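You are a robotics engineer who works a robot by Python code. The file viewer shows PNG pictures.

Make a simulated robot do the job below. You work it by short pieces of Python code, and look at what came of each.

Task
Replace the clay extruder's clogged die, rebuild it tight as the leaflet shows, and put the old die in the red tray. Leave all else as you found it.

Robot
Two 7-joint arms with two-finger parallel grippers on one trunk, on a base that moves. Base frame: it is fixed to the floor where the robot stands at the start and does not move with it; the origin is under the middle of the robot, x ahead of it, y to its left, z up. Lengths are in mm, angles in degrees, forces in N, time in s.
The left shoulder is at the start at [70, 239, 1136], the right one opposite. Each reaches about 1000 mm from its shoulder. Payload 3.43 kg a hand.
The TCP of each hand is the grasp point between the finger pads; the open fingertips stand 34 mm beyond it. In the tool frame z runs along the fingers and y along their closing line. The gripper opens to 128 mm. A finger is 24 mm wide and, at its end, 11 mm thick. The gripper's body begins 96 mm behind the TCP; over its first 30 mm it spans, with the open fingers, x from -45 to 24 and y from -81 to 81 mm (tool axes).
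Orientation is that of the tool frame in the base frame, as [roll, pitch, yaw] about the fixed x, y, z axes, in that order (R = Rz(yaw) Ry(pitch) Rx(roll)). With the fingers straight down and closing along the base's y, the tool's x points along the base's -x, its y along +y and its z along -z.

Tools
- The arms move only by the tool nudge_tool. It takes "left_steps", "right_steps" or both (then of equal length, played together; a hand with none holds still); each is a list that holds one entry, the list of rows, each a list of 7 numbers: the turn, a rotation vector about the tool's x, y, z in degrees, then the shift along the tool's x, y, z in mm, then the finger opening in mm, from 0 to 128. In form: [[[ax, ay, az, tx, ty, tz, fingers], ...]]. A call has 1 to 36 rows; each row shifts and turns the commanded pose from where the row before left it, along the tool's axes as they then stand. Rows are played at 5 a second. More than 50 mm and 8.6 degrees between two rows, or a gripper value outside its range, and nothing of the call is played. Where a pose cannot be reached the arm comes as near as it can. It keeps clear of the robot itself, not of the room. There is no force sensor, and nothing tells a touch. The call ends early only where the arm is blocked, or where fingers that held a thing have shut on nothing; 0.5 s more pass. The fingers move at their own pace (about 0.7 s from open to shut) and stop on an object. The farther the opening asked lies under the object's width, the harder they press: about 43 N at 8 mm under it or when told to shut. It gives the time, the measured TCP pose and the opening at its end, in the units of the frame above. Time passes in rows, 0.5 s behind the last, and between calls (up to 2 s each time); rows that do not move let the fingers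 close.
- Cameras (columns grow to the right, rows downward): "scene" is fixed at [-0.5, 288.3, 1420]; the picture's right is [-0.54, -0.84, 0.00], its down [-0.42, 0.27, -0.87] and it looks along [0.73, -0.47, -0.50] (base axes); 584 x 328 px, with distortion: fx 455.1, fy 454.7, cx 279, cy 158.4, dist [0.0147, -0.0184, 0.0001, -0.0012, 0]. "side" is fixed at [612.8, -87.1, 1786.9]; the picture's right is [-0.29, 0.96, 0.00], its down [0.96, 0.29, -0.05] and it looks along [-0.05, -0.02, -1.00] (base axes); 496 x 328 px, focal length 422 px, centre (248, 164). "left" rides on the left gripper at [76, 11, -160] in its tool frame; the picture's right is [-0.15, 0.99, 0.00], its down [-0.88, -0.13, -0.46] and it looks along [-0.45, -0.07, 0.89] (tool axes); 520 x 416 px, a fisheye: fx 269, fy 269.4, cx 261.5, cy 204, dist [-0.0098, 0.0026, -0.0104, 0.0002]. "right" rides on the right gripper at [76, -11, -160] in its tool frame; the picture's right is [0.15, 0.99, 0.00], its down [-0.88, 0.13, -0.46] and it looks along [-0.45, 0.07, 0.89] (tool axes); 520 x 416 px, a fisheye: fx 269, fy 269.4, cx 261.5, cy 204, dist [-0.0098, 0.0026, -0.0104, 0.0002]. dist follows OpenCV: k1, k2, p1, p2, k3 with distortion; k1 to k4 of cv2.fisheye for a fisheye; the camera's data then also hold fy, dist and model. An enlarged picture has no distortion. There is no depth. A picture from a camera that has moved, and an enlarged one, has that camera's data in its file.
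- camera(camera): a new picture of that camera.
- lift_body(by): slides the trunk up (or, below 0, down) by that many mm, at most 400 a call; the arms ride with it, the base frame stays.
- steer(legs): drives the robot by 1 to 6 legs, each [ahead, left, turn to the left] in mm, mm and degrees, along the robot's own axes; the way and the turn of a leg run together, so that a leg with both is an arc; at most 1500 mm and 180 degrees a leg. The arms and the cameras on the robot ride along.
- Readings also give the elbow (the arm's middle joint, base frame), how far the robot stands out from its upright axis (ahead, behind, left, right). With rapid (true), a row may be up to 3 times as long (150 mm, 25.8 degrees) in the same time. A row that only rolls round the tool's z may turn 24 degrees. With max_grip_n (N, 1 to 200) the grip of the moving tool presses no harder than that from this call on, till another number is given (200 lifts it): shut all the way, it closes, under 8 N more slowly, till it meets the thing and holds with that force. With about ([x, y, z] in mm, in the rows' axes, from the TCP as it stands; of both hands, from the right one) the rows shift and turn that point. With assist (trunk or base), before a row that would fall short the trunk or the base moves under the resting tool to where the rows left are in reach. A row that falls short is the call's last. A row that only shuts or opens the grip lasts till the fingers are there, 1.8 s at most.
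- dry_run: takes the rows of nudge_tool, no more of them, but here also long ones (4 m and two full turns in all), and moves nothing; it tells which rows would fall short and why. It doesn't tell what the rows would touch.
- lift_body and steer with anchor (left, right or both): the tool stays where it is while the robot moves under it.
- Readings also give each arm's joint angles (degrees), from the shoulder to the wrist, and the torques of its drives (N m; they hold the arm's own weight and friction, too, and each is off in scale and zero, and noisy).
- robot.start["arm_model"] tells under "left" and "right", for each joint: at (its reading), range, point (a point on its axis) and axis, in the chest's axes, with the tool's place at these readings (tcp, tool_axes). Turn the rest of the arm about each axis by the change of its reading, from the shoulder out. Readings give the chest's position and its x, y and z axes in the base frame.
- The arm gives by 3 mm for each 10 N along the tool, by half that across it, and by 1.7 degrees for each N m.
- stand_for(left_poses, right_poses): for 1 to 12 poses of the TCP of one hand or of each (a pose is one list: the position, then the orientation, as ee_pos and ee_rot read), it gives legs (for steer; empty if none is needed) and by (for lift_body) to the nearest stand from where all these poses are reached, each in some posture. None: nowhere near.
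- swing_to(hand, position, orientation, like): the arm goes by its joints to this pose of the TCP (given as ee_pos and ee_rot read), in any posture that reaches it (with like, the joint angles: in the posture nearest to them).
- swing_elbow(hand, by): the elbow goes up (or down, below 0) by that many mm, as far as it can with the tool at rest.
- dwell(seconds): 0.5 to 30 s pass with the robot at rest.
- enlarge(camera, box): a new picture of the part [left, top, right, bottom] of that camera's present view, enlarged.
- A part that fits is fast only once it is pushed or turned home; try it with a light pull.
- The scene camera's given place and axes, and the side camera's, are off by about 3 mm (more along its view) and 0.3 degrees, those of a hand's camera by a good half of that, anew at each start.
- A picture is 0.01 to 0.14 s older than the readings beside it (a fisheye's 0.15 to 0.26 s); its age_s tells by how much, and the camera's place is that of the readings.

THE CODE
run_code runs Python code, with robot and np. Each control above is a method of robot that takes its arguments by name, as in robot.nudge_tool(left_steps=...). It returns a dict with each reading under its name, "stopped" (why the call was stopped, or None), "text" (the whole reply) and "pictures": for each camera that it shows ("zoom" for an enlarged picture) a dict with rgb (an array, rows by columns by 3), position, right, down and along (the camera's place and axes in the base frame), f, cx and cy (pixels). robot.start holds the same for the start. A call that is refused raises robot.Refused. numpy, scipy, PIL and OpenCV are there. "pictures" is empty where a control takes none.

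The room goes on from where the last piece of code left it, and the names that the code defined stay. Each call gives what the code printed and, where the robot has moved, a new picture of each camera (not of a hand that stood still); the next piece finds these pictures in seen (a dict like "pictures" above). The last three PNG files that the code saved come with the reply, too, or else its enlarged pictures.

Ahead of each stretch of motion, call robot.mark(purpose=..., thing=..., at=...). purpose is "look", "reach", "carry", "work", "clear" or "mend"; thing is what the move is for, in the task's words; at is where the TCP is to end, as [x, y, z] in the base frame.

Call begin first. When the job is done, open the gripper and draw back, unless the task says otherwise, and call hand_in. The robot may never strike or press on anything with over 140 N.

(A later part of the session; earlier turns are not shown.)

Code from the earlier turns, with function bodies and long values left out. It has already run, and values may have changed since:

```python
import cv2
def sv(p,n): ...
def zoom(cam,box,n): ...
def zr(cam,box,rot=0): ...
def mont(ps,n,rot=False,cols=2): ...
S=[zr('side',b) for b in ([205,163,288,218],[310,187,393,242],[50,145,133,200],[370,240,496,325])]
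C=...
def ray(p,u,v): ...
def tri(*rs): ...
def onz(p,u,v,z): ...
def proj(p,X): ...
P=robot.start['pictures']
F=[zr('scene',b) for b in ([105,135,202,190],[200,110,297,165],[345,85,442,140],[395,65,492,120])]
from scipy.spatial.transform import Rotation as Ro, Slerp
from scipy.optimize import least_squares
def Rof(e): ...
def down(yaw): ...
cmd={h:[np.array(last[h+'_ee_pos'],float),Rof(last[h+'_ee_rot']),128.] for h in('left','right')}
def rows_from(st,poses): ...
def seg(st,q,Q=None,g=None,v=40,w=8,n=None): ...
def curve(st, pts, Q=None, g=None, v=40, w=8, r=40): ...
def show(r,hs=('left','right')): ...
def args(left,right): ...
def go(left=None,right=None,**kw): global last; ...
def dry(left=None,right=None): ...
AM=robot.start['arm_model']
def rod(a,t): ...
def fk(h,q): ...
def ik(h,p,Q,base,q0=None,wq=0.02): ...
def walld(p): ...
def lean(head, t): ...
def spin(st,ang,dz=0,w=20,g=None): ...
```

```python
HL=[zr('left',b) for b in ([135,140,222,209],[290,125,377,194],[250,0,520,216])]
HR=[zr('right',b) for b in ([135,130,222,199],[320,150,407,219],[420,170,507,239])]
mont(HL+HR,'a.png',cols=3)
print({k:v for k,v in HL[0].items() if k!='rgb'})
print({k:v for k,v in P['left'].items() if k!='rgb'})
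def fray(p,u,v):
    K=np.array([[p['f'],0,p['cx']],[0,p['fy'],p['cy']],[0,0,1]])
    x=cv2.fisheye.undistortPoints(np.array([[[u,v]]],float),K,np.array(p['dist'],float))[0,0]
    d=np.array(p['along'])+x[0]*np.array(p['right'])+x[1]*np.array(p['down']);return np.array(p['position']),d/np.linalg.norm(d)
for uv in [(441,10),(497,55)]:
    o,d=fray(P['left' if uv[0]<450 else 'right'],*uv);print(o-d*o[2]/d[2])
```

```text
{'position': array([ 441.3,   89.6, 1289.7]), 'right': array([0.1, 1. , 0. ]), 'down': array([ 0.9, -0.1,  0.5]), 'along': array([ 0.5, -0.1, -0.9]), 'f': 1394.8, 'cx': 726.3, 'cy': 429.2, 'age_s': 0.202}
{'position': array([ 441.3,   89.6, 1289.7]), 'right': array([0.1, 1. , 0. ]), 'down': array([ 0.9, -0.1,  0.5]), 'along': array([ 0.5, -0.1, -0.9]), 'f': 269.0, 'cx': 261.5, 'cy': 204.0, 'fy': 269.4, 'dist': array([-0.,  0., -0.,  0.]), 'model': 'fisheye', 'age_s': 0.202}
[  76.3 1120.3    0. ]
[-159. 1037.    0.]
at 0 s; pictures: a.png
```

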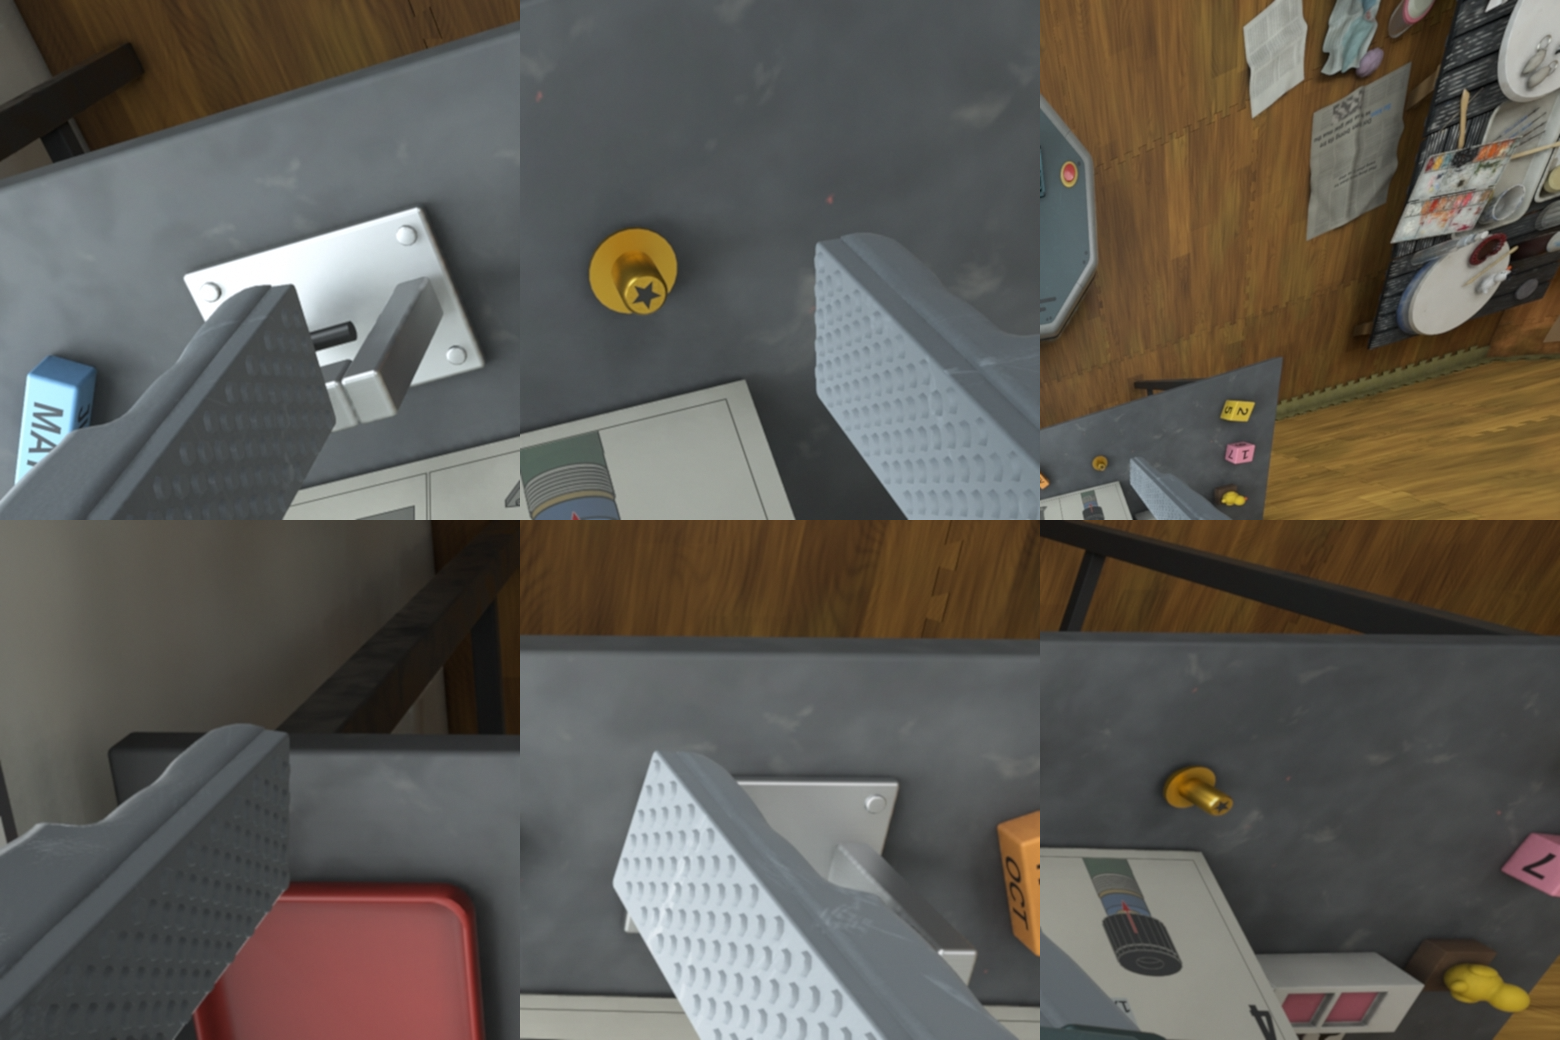

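```python
def sync(r,hs=('left','right')):
    for h in hs: cmd[h][0]=np.array(r[h+'_ee_pos'],float);cmd[h][1]=Rof(r[h+'_ee_rot'])
robot.mark(purpose='reach',thing="clay extruder's cap",at=[627,-108,1020])
r=robot.steer(legs=[[40,120,0]],anchor='both');last=r;print(r['text']);sync(r)
L=curve(cmd['left'],[[627,-108,1060],[627,-108,1020]],down(-55),76)
d=dry(left=L)
if not r['stopped'] and 'every row' in d['text']: r=go(left=L)
```

```text
t: 3.3
left_ee_pos: [516.0, 77.1, 1130.9]
left_ee_rot: [179.9, -0.1, -179.9]
left_opening: 127.7
left_joint angles: [108.4, 10.3, -75.3, 100.8, -68.4, 103.5, -84.5]
left_joint torques: [36.71, 1.1, 5.35, -2.85, 0.14, -0.35, -0.15]
left_elbow: [515.1, 406.9, 1278.8]
right_ee_pos: [501.0, -333.7, 1112.8]
right_ee_rot: [180.0, -0.1, 179.9]
right_opening: 127.8
right_joint angles: [-12.2, 122.9, 21.4, 111.2, 122.3, -84.4, 29.4]
right_joint torques: [10.92, 16.64, 8.17, -4.29, -0.04, 0.14, -0.09]
right_elbow: [194.2, -473.5, 1366.8]
trunk travel left (down, up): [-616.0, 324.0]
robot x, y, heading: [37.4, 121.0, 0.4]
stands out: [561.0, 299.0, 346.0, 683.0]
chest position: [42.9, 118.1, 1135.5]
chest axes: [[1.0, -0.0002, -0.0033], [0.0002, 1.0, 0.002], [0.0033, -0.002, 1.0]]
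every row is in reach
t 6.6 stopped None chest [43.7, 117.0, 1135.2] out [654.0, 299.0, 311.0, 683.0]
left [627.1, -106.0, 1021.7] [180.0, 0.0, 125.1] open 75.2 
  q [100.5, -15.8, -84.9, 58.5, -82.7, 96.9, -159.8] tq [41.21, 2.12, 4.74, -0.63, 0.23, -0.23, -0.09] elb [507.2, 213.5, 1215.0] 
  cmd [ 627. -108. 1020.] [180.   0. 125.]
at 7 s; pictures: scene, left, side
```

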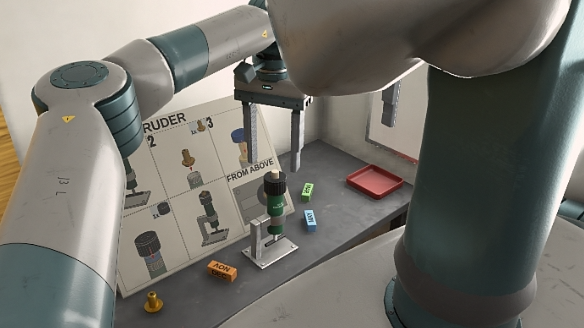

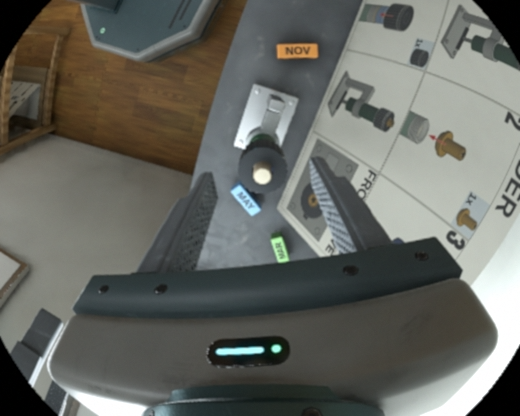

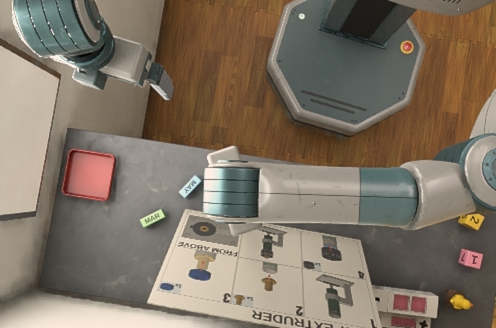

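```python
def zr(cam,box):
    global last
    r=robot.enlarge(camera=cam,box=box); p=r['pictures']['zoom']
    if 'left_ee_pos' in r: last=r
    p['r']={k:last[k] for k in last if 'ee_' in k or 'opening' in k}
    return p
def fproj(p,X):
    X=np.array(X,float)-p['position'];c=np.array([X@p['right'],X@p['down'],X@p['along']])
    th=np.arctan2(np.hypot(c[0],c[1]),c[2]);k=p['dist'];td=th*(1+k[0]*th**2+k[1]*th**4+k[2]*th**6+k[3]*th**8)
    return np.array([p['cx'],p['cy']])+np.array([p['f'],p['fy']])*td*c[:2]/np.hypot(c[0],c[1])
def zat(cam,X,s=None):
    if cam in('left','right'):
        p=robot.camera(camera=cam)['pictures'][cam];u,v=fproj(p,X);w=h=s or 87
    else:
        u,v=proj(P[cam],X);w=s or(97 if cam=='scene' else 83);h=w*328/(584 if cam=='scene' else 496)
    return zr(cam,[int(round(x)) for x in(u-w/2,v-h/2,u+w/2,v+h/2)])
A=[zr('left',[195,110,329,244]),zat('left',[627,-108,953]),zat('scene',[627,-108,968],110),zat('right',[627,-108,975],120)]
mont(A,'a.png');show(last)
print([ (a['f'],a['cx'],a['cy'],a['position']) for a in A])
```

```text
t 6.6 stopped None chest [43.7, 117.0, 1135.2] out [654.0, 299.0, 311.0, 683.0]
left [627.1, -106.0, 1021.7] [180.0, 0.0, 125.1] open 75.2 
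  q [100.5, -15.8, -84.9, 58.5, -82.7, 96.9, -159.8] tq [41.21, 2.12, 4.74, -0.63, 0.23, -0.23, -0.09] elb [507.2, 213.5, 1215.0] 
  cmd [ 627. -108. 1020.] [180.   0. 125.]
right [501.2, -333.3, 1112.8] [180.0, -0.1, 179.9] open 127.8 
  q [-12.2, 123.0, 21.4, 111.4, 122.3, -84.3, 29.5] tq [11.1, 15.93, 8.25, -4.18, -0.06, 0.04, -0.09] elb [191.5, -472.8, 1367.2] 
  cmd [ 501.  -333.7 1112.8] [180.   -0.1 179.9]
[(977.1, 257.9, 367.2, array([ 593.8,  -37.4, 1180.1])), (1541.2, 271.9, 490.2, array([ 593.8,  -37.4, 1180.1])), (2399.9, 312.8, 102.3, array([  -0.5,  288.3, 1420. ])), (774.5, -214.3, 79.1, array([ 427. , -343.7, 1272.8]))]
at 7 s; pictures: a.png
```

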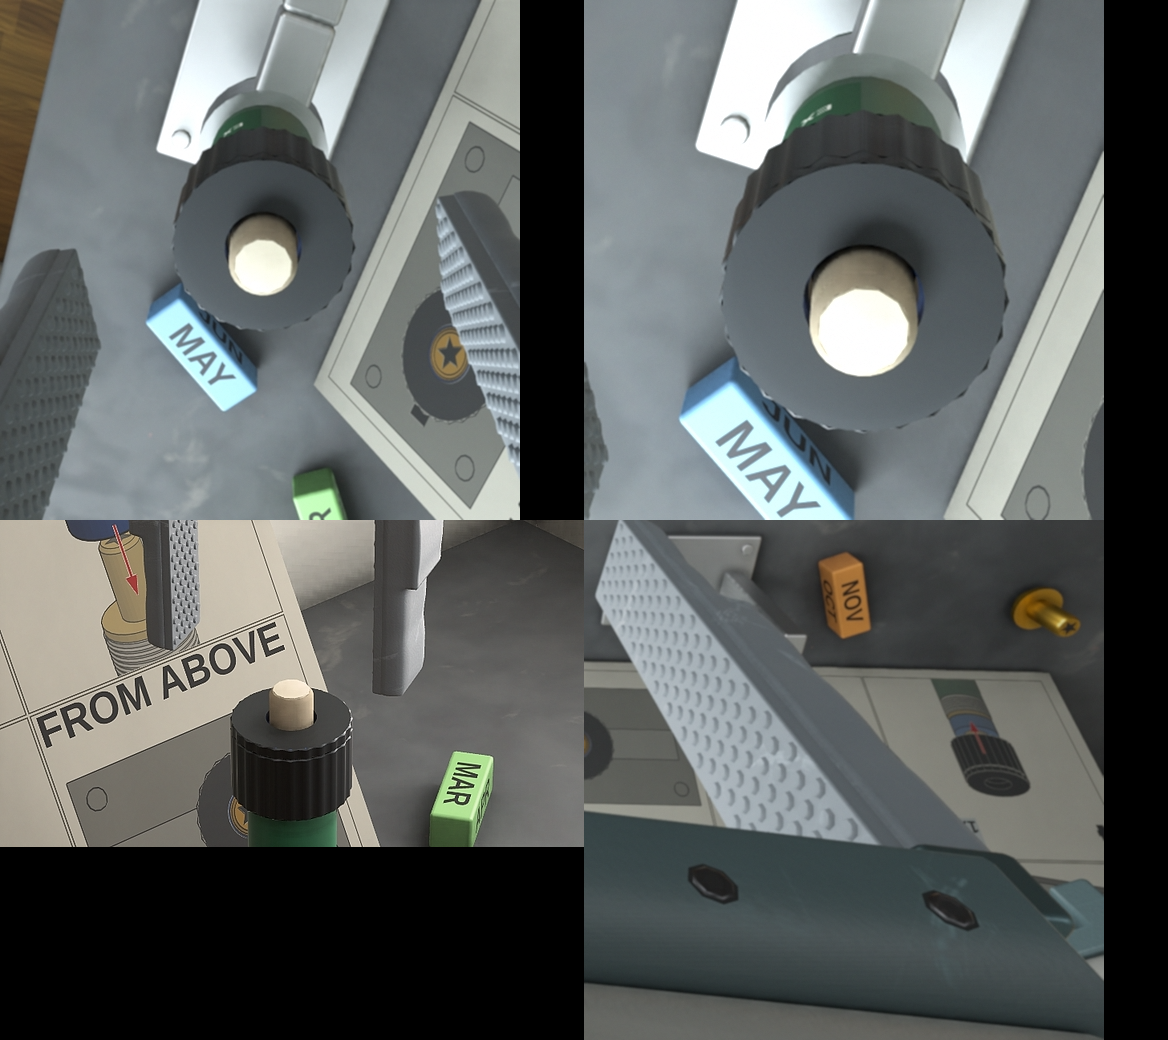

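```python
r0={k:robot.start[k] for k in robot.start if 'ee_' in k or 'opening' in k}
OBS=[] # (cam, state id, picture, name, u, v)
ST={0:r0,1:A[0]['r']}
def ob(cam,s,p,**k):
    for n,uv in k.items(): OBS.append((cam,s,p,n,*uv))
ob('side',0,S[0],B1=(345,116),B2=(325,245),B3=(142,84),cap=(183,162.5),old=(182,163))
ob('side',0,S[1],new=(257,169),newf=(240,165))
ob('scene',0,C[0],cap=(283.5,98),old=(283,66));ob('scene',0,C[1],new=(281,125),newf=(292,190));ob('scene',0,C[2],B1=(243,288),B2=(149,209),B3=(423,183))
ob('left',0,HL[0],B1=(406,236),B2=(456,356),B3=(210,293),L_mp=(293,286),L_mm=(336,427));ob('left',0,HL[1],new=(126,294),newf=(113,272),L_pp=(296,244),L_pm=(297,393))
ob('right',0,HR[0],R_mp=(289,213),R_mm=(289,367));ob('right',0,HR[1],R_pp=(136,231),R_pm=(93,364),B1=(356,283));ob('right',0,HR[2],new=(183,286))
ob('scene',0,F[0],L_pp=(344,297));ob('scene',0,F[1],L_mp=(295,284),L_mm=(247,247));ob('scene',0,F[2],R_pp=(300,246));ob('scene',0,F[3],R_mp=(301,269),R_mm=(242,244))
ob('left',1,A[0],L_mp=(77,250),L_mm=(102,345),L_pp=(437,197),L_pm=(438,293));ob('left',1,A[1],cap=(280,295),old=(279,328),B3=(151,131))
ob('scene',1,A[2],L_pp=(172,130),L_pm=(199,108),L_mp=(373,173))
CAMS=['scene','side','left','right'];CAL={c:np.zeros(6) for c in CAMS}
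def corr(p,cam,c=None):
    c=CAL[cam] if c is None else c
    M=np.array([p['right'],p['down'],p['along']]).T;M2=M@Ro.from_rotvec(c[3:],degrees=True).as_matrix()
    q=dict(p);q.update(position=np.array(p['position'])+M@c[:3],right=M2[:,0],down=M2[:,1],along=M2[:,2]);return q
def BA(verbose=True):
    global PT,FG
    names=sorted({o[3] for o in OBS if o[3][:2] not in('L_','R_')});sid=sorted(ST)
    n0=24+4;n1=n0+3*len(names)
    x0=np.r_[np.zeros(24),34,12,0,0,np.tile([620,-50,850],len(names)),np.zeros(12*len(sid))]
    def hp(x,s,h): 
        i=n1+12*sid.index(s)+(0 if h=='left' else 6);return x[i:i+3],Ro.from_rotvec(x[i+3:i+6],degrees=True)
    def f(x):
        res=[]
        for cam,s,p,n,u,v in OBS:
            q=corr(p,cam,x[6*CAMS.index(cam):][:6])
            if n[:2] in('L_','R_'):
                h='left' if n[0]=='L' else 'right';sy=1 if n[2]=='p' else -1;sx=1 if n[3]=='p' else -1
                dt,dR=hp(x,s,h)
                X=ST[s][h+'_ee_pos']+dt+(dR*Rof(ST[s][h+'_ee_rot'])).apply([sx*x[25]+x[27],sy*(ST[s][h+'_opening']/2+x[26]),x[24]])
            else: X=x[n0+3*names.index(n):][:3]
            if cam in('left','right'):
                dt,dR=hp(x,s,cam);t=np.array(ST[s][cam+'_ee_pos']);X=t+dR.inv().apply(X-t-dt)
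            res+=list((proj(q,X)-[u,v])/1.2)
        pri=np.r_[x[:24]/np.r_[[3,3,5,.3,.3,.3]*2,[1.7,1.7,2.5,.17,.17,.17]*2],(x[24:28]-[34,12,0,0])/[1,1,1,.3],x[n1:]/np.tile([.7,.7,.7,.12,.12,.12],2*len(sid))]
        return np.r_[res,pri]
    s=least_squares(f,x0);x=s.x;sd=np.sqrt(np.diag(np.linalg.inv(s.jac.T@s.jac)))
    for i,c in enumerate(CAMS): CAL[c]=x[6*i:6*i+6]
    PT={n:x[n0+3*i:][:3] for i,n in enumerate(names)};FG=x[24:28]
    with np.printoptions(precision=2):
        print(CAL,FG)
        for i,n in enumerate(names): print(n,PT[n],sd[n0+3*i:][:3])
        print(x[n1:].reshape(-1,6))
        e=s.fun[:2*len(OBS)].reshape(-1,2)*1.2;print('rms',np.sqrt((e**2).mean()),[(o[0],o[1],o[3],ee) for o,ee in zip(OBS,e) if np.abs(ee).max()>2])
BA()
```

```text
{'scene': array([-0.55, -1.82,  6.09,  0.34,  0.11,  0.16]), 'side': array([ 1.04, -0.95,  1.35, -0.14, -0.19, -0.01]), 'left': array([-1.73, -0.78, -2.45, -0.1 , -0.12,  0.17]), 'right': array([-2.25, -1.83,  2.08, -0.04,  0.14,  0.04])} [33.69 11.53  0.48 -0.16]
B1 [595.52 -58.55 791.26] [0.79 0.67 1.48]
B2 [646.28 -51.25 792.36] [0.9  0.73 1.63]
B3 [ 606.73 -138.93  791.38] [0.79 0.73 1.56]
cap [ 627.95 -109.22  959.99] [0.64 0.57 1.19]
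new [607.96 158.56 821.13] [0.96 0.86 1.61]
newf [608.51 158.68 793.88] [1.02 0.88 1.76]
old [ 628.04 -109.61  972.17] [0.64 0.56 1.17]
[[-0.18 -0.49  0.44 -0.08 -0.05  0.01]
 [ 0.52  0.98  0.22  0.16 -0.06 -0.02]
 [-0.41 -0.48 -0.66 -0.03  0.13  0.01]
 [ 0.    0.    0.    0.    0.    0.  ]]
rms 1.6952372004257967 [('scene', 0, 'cap', array([-2.78,  1.31])), ('left', 0, 'L_mm', array([ 0.43, -5.52])), ('left', 0, 'L_pp', array([-1.87, -3.12])), ('left', 1, 'L_mm', array([-1.61,  3.53])), ('left', 1, 'L_pm', array([7.4 , 7.45])), ('scene', 1, 'L_pp', array([1.88, 2.46])), ('scene', 1, 'L_pm', array([ 1.41, -5.19]))]
at 7 s; pictures: none, as the robot has not moved
```

```python
def tip(h,sy,sx,r=None):
    r=r or last
    return np.array(r[h+'_ee_pos'])+Rof(r[h+'_ee_rot']).apply([sx*FG[1]+FG[3],sy*(r[h+'_opening']/2+FG[2]),FG[0]])
def circ(c,r,R=None,n=72):
    a=np.linspace(0,2*np.pi,n,endpoint=False);X=np.c_[r*np.cos(a),r*np.sin(a),0*a]
    return np.array(c)+(X if R is None else R.apply(X))
def over(p,cam,sets,k=2,crop=None,gam=1):
    im=cv2.resize(p['rgb'],None,fx=k,fy=k,interpolation=cv2.INTER_CUBIC);q=corr(p,cam)
    if gam!=1: im=(255*(im/255.)**gam).astype(np.uint8)
    cols=[(255,0,0),(0,255,0),(255,255,0),(0,255,255),(255,0,255)]
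    for i,X in enumerate(sets):
        for u,v in np.atleast_2d(proj(q,X)): cv2.circle(im,(int(((u+.5)*k-.5)*16),int(((v+.5)*k-.5)*16)),18,cols[i%5],-1,cv2.LINE_AA,4)
    if crop: im=im[crop[1]*k:crop[3]*k,crop[0]*k:crop[2]*k]
    return {'rgb':im}
T=np.array([tip('left',a,b) for a in(1,-1) for b in(1,-1)])
A2=[zat('scene',(T[0]+T[2])/2-[0,0,10]),zat('left',(T[0]+T[1])/2),zat('left',(T[2]+T[3])/2)]
sets=[T,circ(PT['cap'],22),circ(PT['cap'],9),circ(PT['old'],7.5),circ(PT['cap']-[0,0,30.5],22)]
mont([over(A2[0],'scene',sets,3,gam=.7)],'a.png',cols=1)
mont([over(A2[1],'left',sets,3,[160,150,360,370]),over(A2[2],'left',sets,3,[160,150,360,370])],'b.png')
mont([over(A[1],'left',sets,2,gam=.7)],'c.png',cols=1)
```

```text
at 7 s; pictures: a.png, b.png, c.png
```

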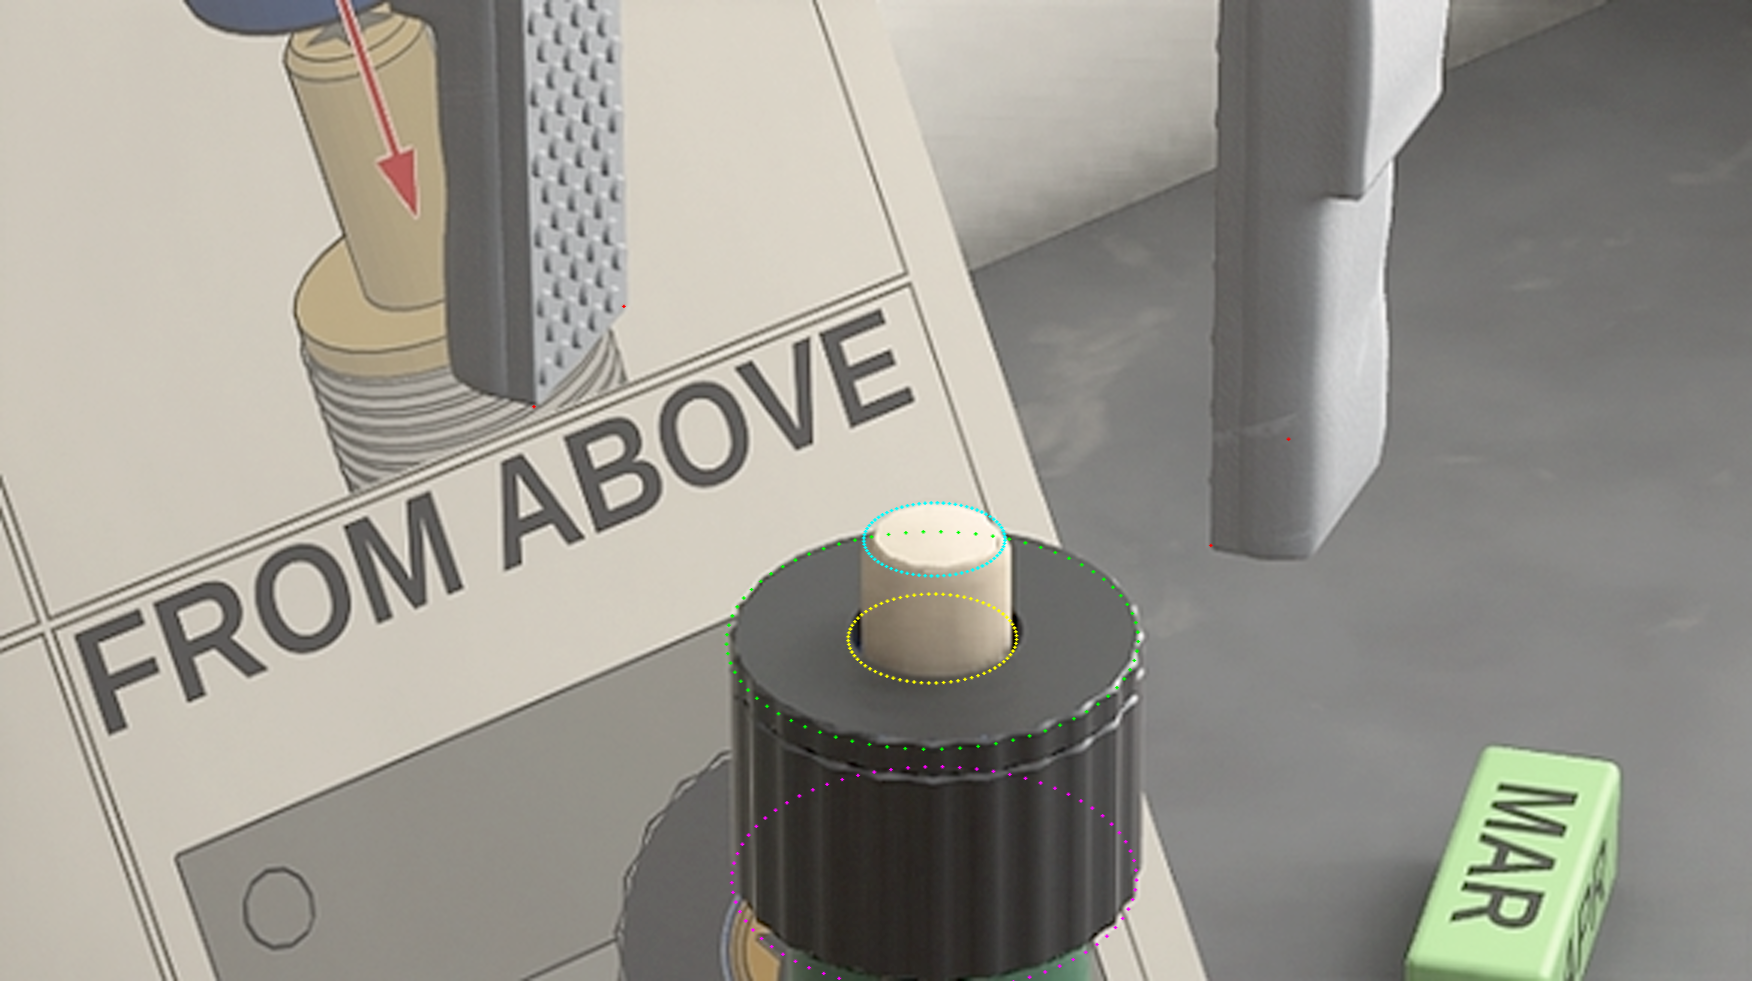

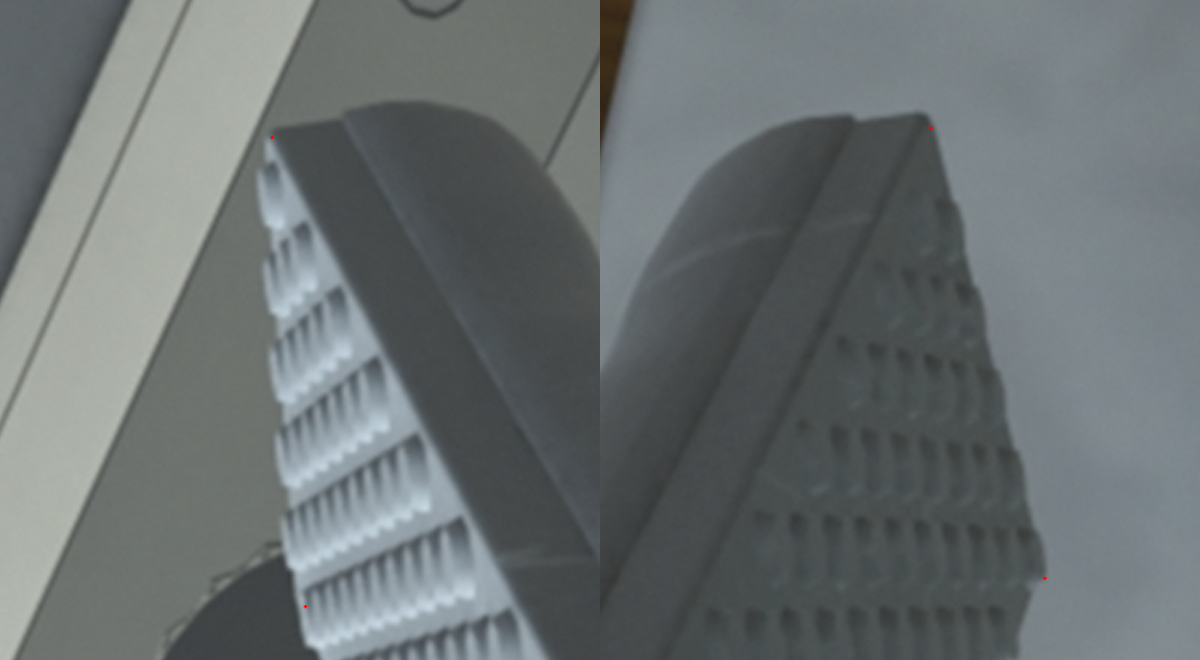

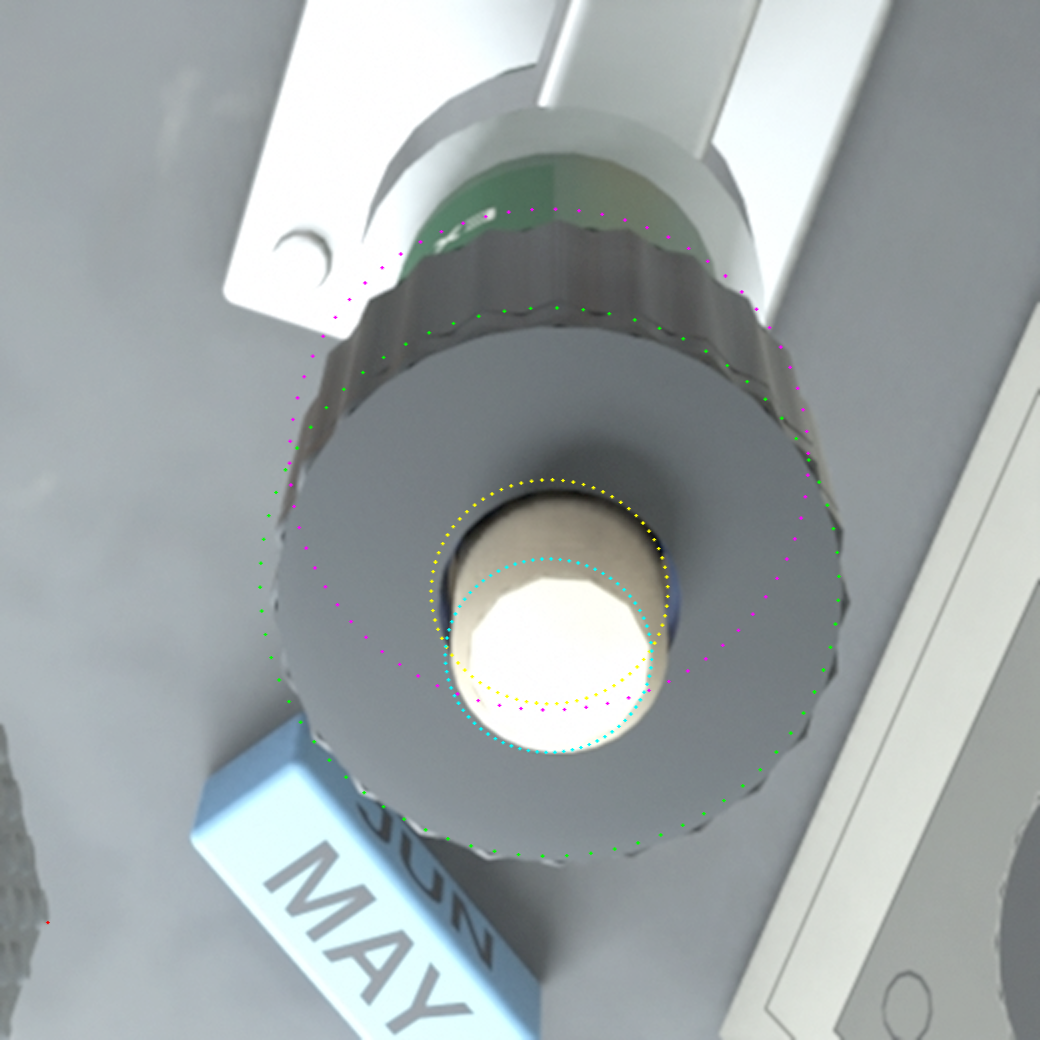

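```python
OBS[:]=[o for o in OBS if not(o[2] is A[0] or o[2] is A[2])]
ob('scene',1,A2[0],L_pp=(179,134),L_pm=(208.5,102.5),L_mp=(404,182.5),cap=(312,212),old=(312,179))
ob('left',1,A2[1],L_pp=(250,193),L_pm=(261.5,362.5));ob('left',1,A2[2],L_mp=(268,187),L_mm=(305,346.5))
BA()
def cray(p,cam,u,v): return ray(corr(p,cam),u,v)
def conz(p,cam,u,v,z): return onz(corr(p,cam),u,v,z)
c=conz(A[1],'left',280,295,PT['cap'][2]+.5);print(c)
offL=cmd['left'][0]-np.array(last['left_ee_pos']);print(offL)
AX=c[:2].copy()
robot.mark(purpose='reach',thing="clay extruder's cap",at=[*AX,968])
r=go(left=curve(cmd['left'],[np.r_[AX,968]+offL],None,56,v=25))
def tips(h,r=None): return np.array([tip(h,a,b,r) for a in(1,-1) for b in(1,-1)])
B=[zat('left',np.r_[AX,955],100),zat('scene',np.r_[AX,945])]
sets=[tips('left'),circ(c,22),circ(c,9)]
mont([over(B[0],'left',sets,2,gam=.7)],'a.png',cols=1);mont([over(B[1],'scene',sets,3,[140,0,440,327],gam=.7)],'b.png',cols=1)
```

```text
{'scene': array([ 0.19, -2.26,  3.74,  0.26,  0.05,  0.07]), 'side': array([ 0.52, -0.76,  0.13, -0.12, -0.16, -0.07]), 'left': array([-1.62, -0.86, -2.68, -0.02, -0.13,  0.01]), 'right': array([-1.92, -1.8 ,  1.18, -0.02,  0.05,  0.01])} [33.95 11.94  0.79 -0.18]
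B1 [595.33 -58.39 789.54] [0.79 0.67 1.47]
B2 [646.28 -51.03 790.44] [0.9  0.73 1.62]
B3 [ 606.66 -139.03  789.64] [0.8  0.73 1.55]
cap [ 628.03 -109.33  958.86] [0.64 0.55 1.13]
new [607.62 159.43 819.24] [0.95 0.84 1.6 ]
newf [608.14 159.56 791.86] [1.02 0.87 1.74]
old [ 628.15 -109.71  971.11] [0.63 0.55 1.11]
[[-0.14 -0.09  0.16 -0.03 -0.06 -0.02]
 [ 0.47  0.71  0.28  0.13 -0.01  0.  ]
 [-0.38 -0.55 -0.51 -0.04  0.06 -0.02]
 [ 0.    0.    0.    0.    0.    0.  ]]
rms 1.2349282374696031 [('scene', 0, 'cap', array([-2.19,  1.24])), ('left', 0, 'L_mp', array([-1.17, -2.11])), ('left', 0, 'L_mm', array([-0.31, -2.26])), ('left', 0, 'L_pp', array([-0.64, -2.55])), ('left', 0, 'L_pm', array([-0.7 ,  3.73])), ('scene', 1, 'L_pm', array([ 1.8, -2.1])), ('left', 1, 'L_pp', array([1.74, 2.38])), ('left', 1, 'L_pm', array([ 1.28, -5.63])), ('left', 1, 'L_mp', array([-0.45,  4.3 ]))]
[ 628.5 -108.4  959.4]
[-0.1 -2.  -1.7]
t 7.9 stopped None chest [43.8, 117.0, 1135.2] out [656.0, 299.0, 311.0, 683.0]
left [628.5, -108.4, 966.4] [179.9, -0.2, 125.0] open 55.9 
  q [96.2, -16.0, -87.7, 59.5, -85.1, 93.5, -159.3] tq [40.07, 0.5, 4.5, -0.16, 0.04, -0.37, -0.09] elb [509.5, 209.7, 1183.3] 
  cmd [ 628.4 -110.4  966.3] [180.   0. 125.]
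at 8 s; pictures: scene, left, side, a.png, b.png
```

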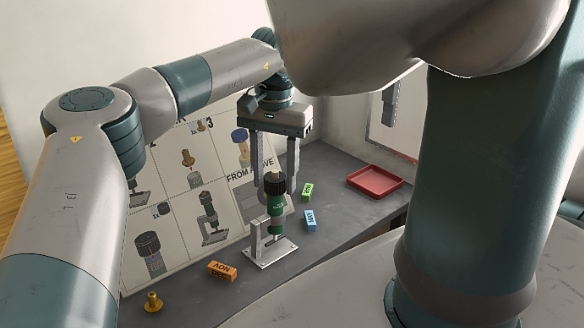

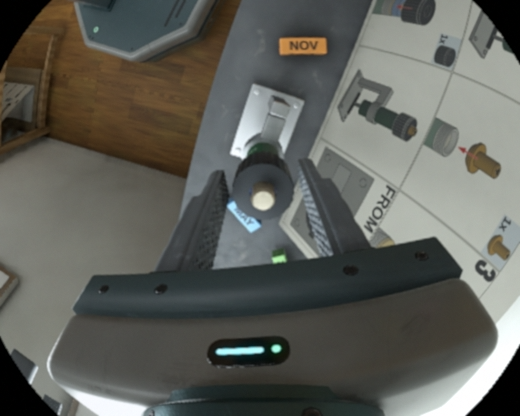

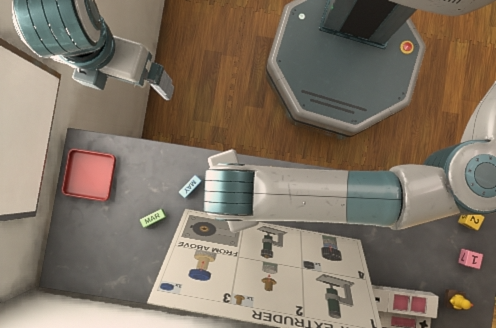

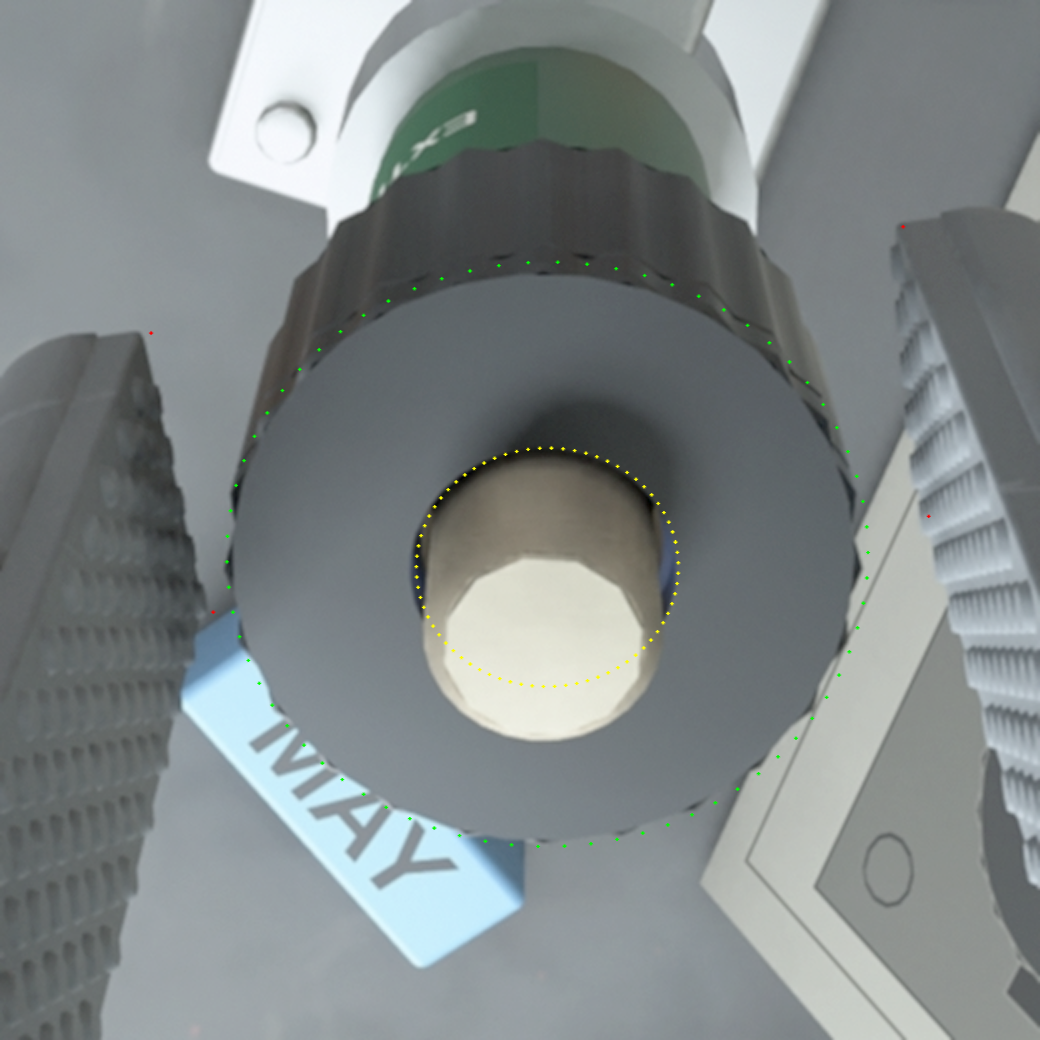

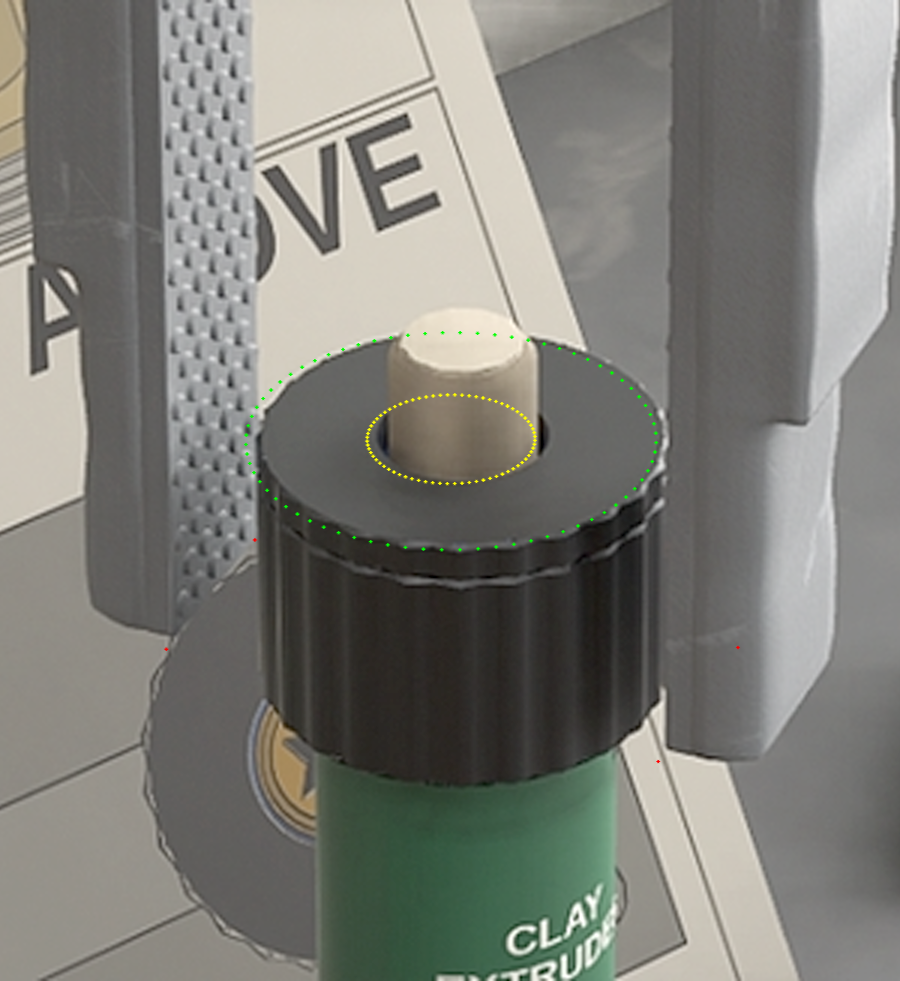

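```python
CAPCMD=cmd['left'][0].copy()
def grip(h,g,n=1): return [[cmd[h][0],cmd[h][1],g]]*n
robot.mark(purpose='work',thing="unscrew the extruder's cap",at=[*AX,971])
g=grip('left',0)
r=go(left=g+spin(g[-1],48,0.4,w=12))
def look(n='a.png',X=None,h='left',s=100,sets=[]):
    X=np.r_[AX,945] if X is None else X
    B=[zat(h,np.array(X)+[0,0,10],s),zat('scene',X)]
    mont([over(B[0],h,sets,2,[20,20,500,500],gam=.7),over(B[1],'scene',sets,3,[160,0,420,320],gam=.7)],n);return B
B1=look()
```

```text
t 9.8 stopped None chest [44.7, 116.2, 1137.8] out [635.0, 299.0, 310.0, 684.0]
left [626.8, -110.1, 966.4] [180.0, -0.1, 173.1] open 43.2 
  q [96.9, -15.9, -88.8, 59.8, -84.1, 92.6, -110.9] tq [41.47, 2.77, 4.94, -1.75, 0.25, 0.43, -0.22] elb [507.1, 211.8, 1184.0] 
  cmd [ 628.4 -110.4  966.7] [180.   0. 173.]
at 10 s; pictures: scene, left, side, a.png
```

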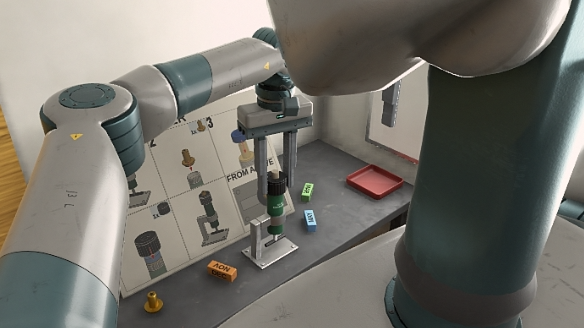

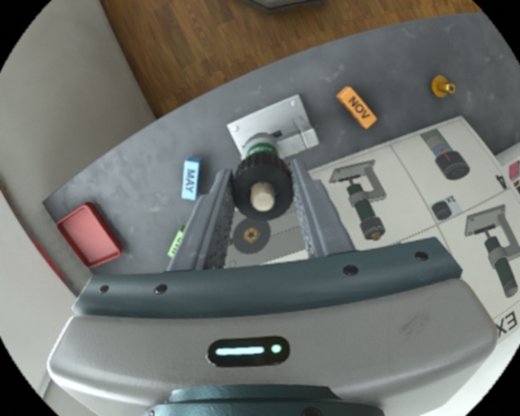

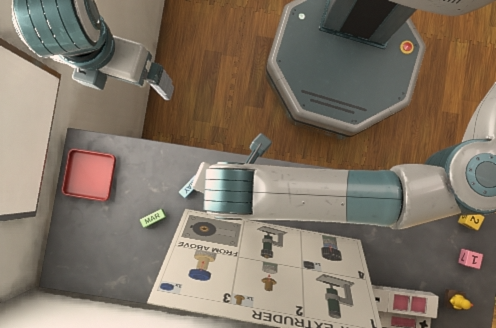

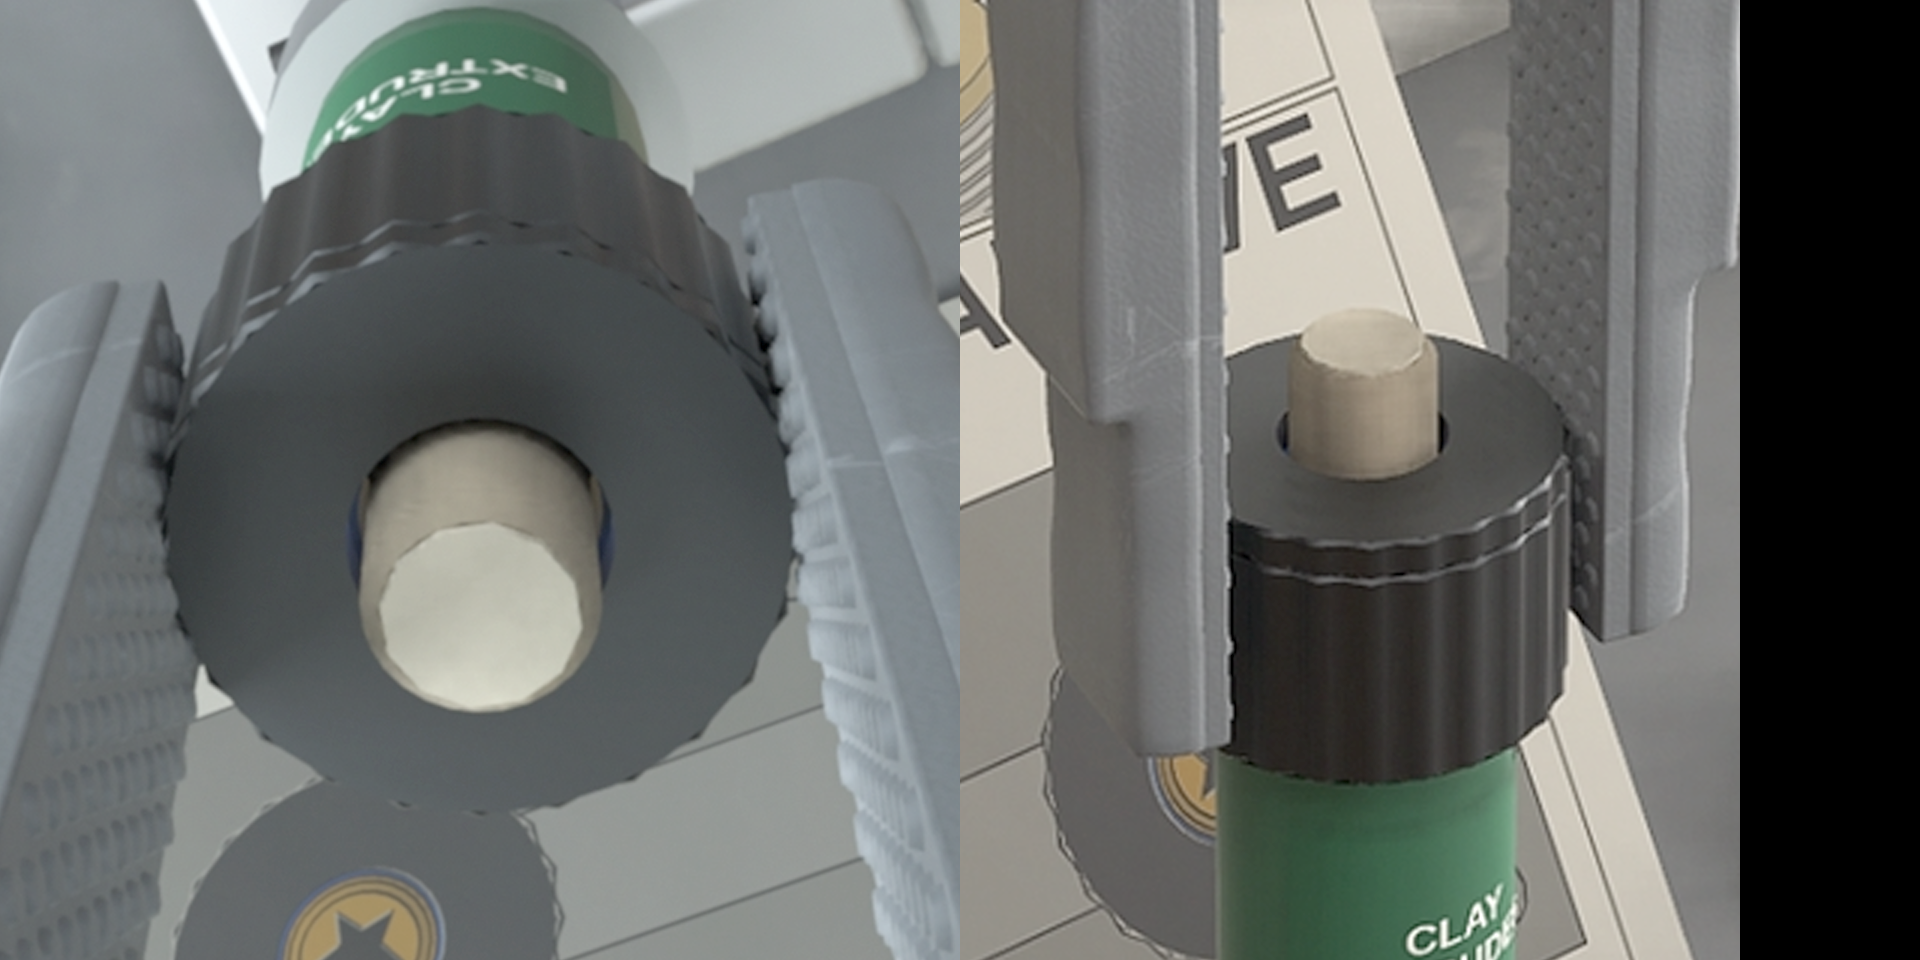

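```python
r=go(left=spin(cmd['left'],276,3.2,w=23))
B2=look()
```

```text
t 12.9 stopped None chest [45.0, 117.0, 1135.7] out [655.0, 299.0, 311.0, 683.0]
left [629.9, -107.9, 969.1] [-179.9, -0.2, 88.9] open 43.2 
  q [105.6, -16.7, -103.0, 59.7, -68.4, 82.9, 162.3] tq [44.85, 2.1, 5.64, -3.66, 0.97, -0.06, -0.12] elb [498.6, 212.7, 1238.9] 
  cmd [ 628.4 -110.4  969.9] [180.   0.  89.]
at 13 s; pictures: scene, left, side, a.png
```

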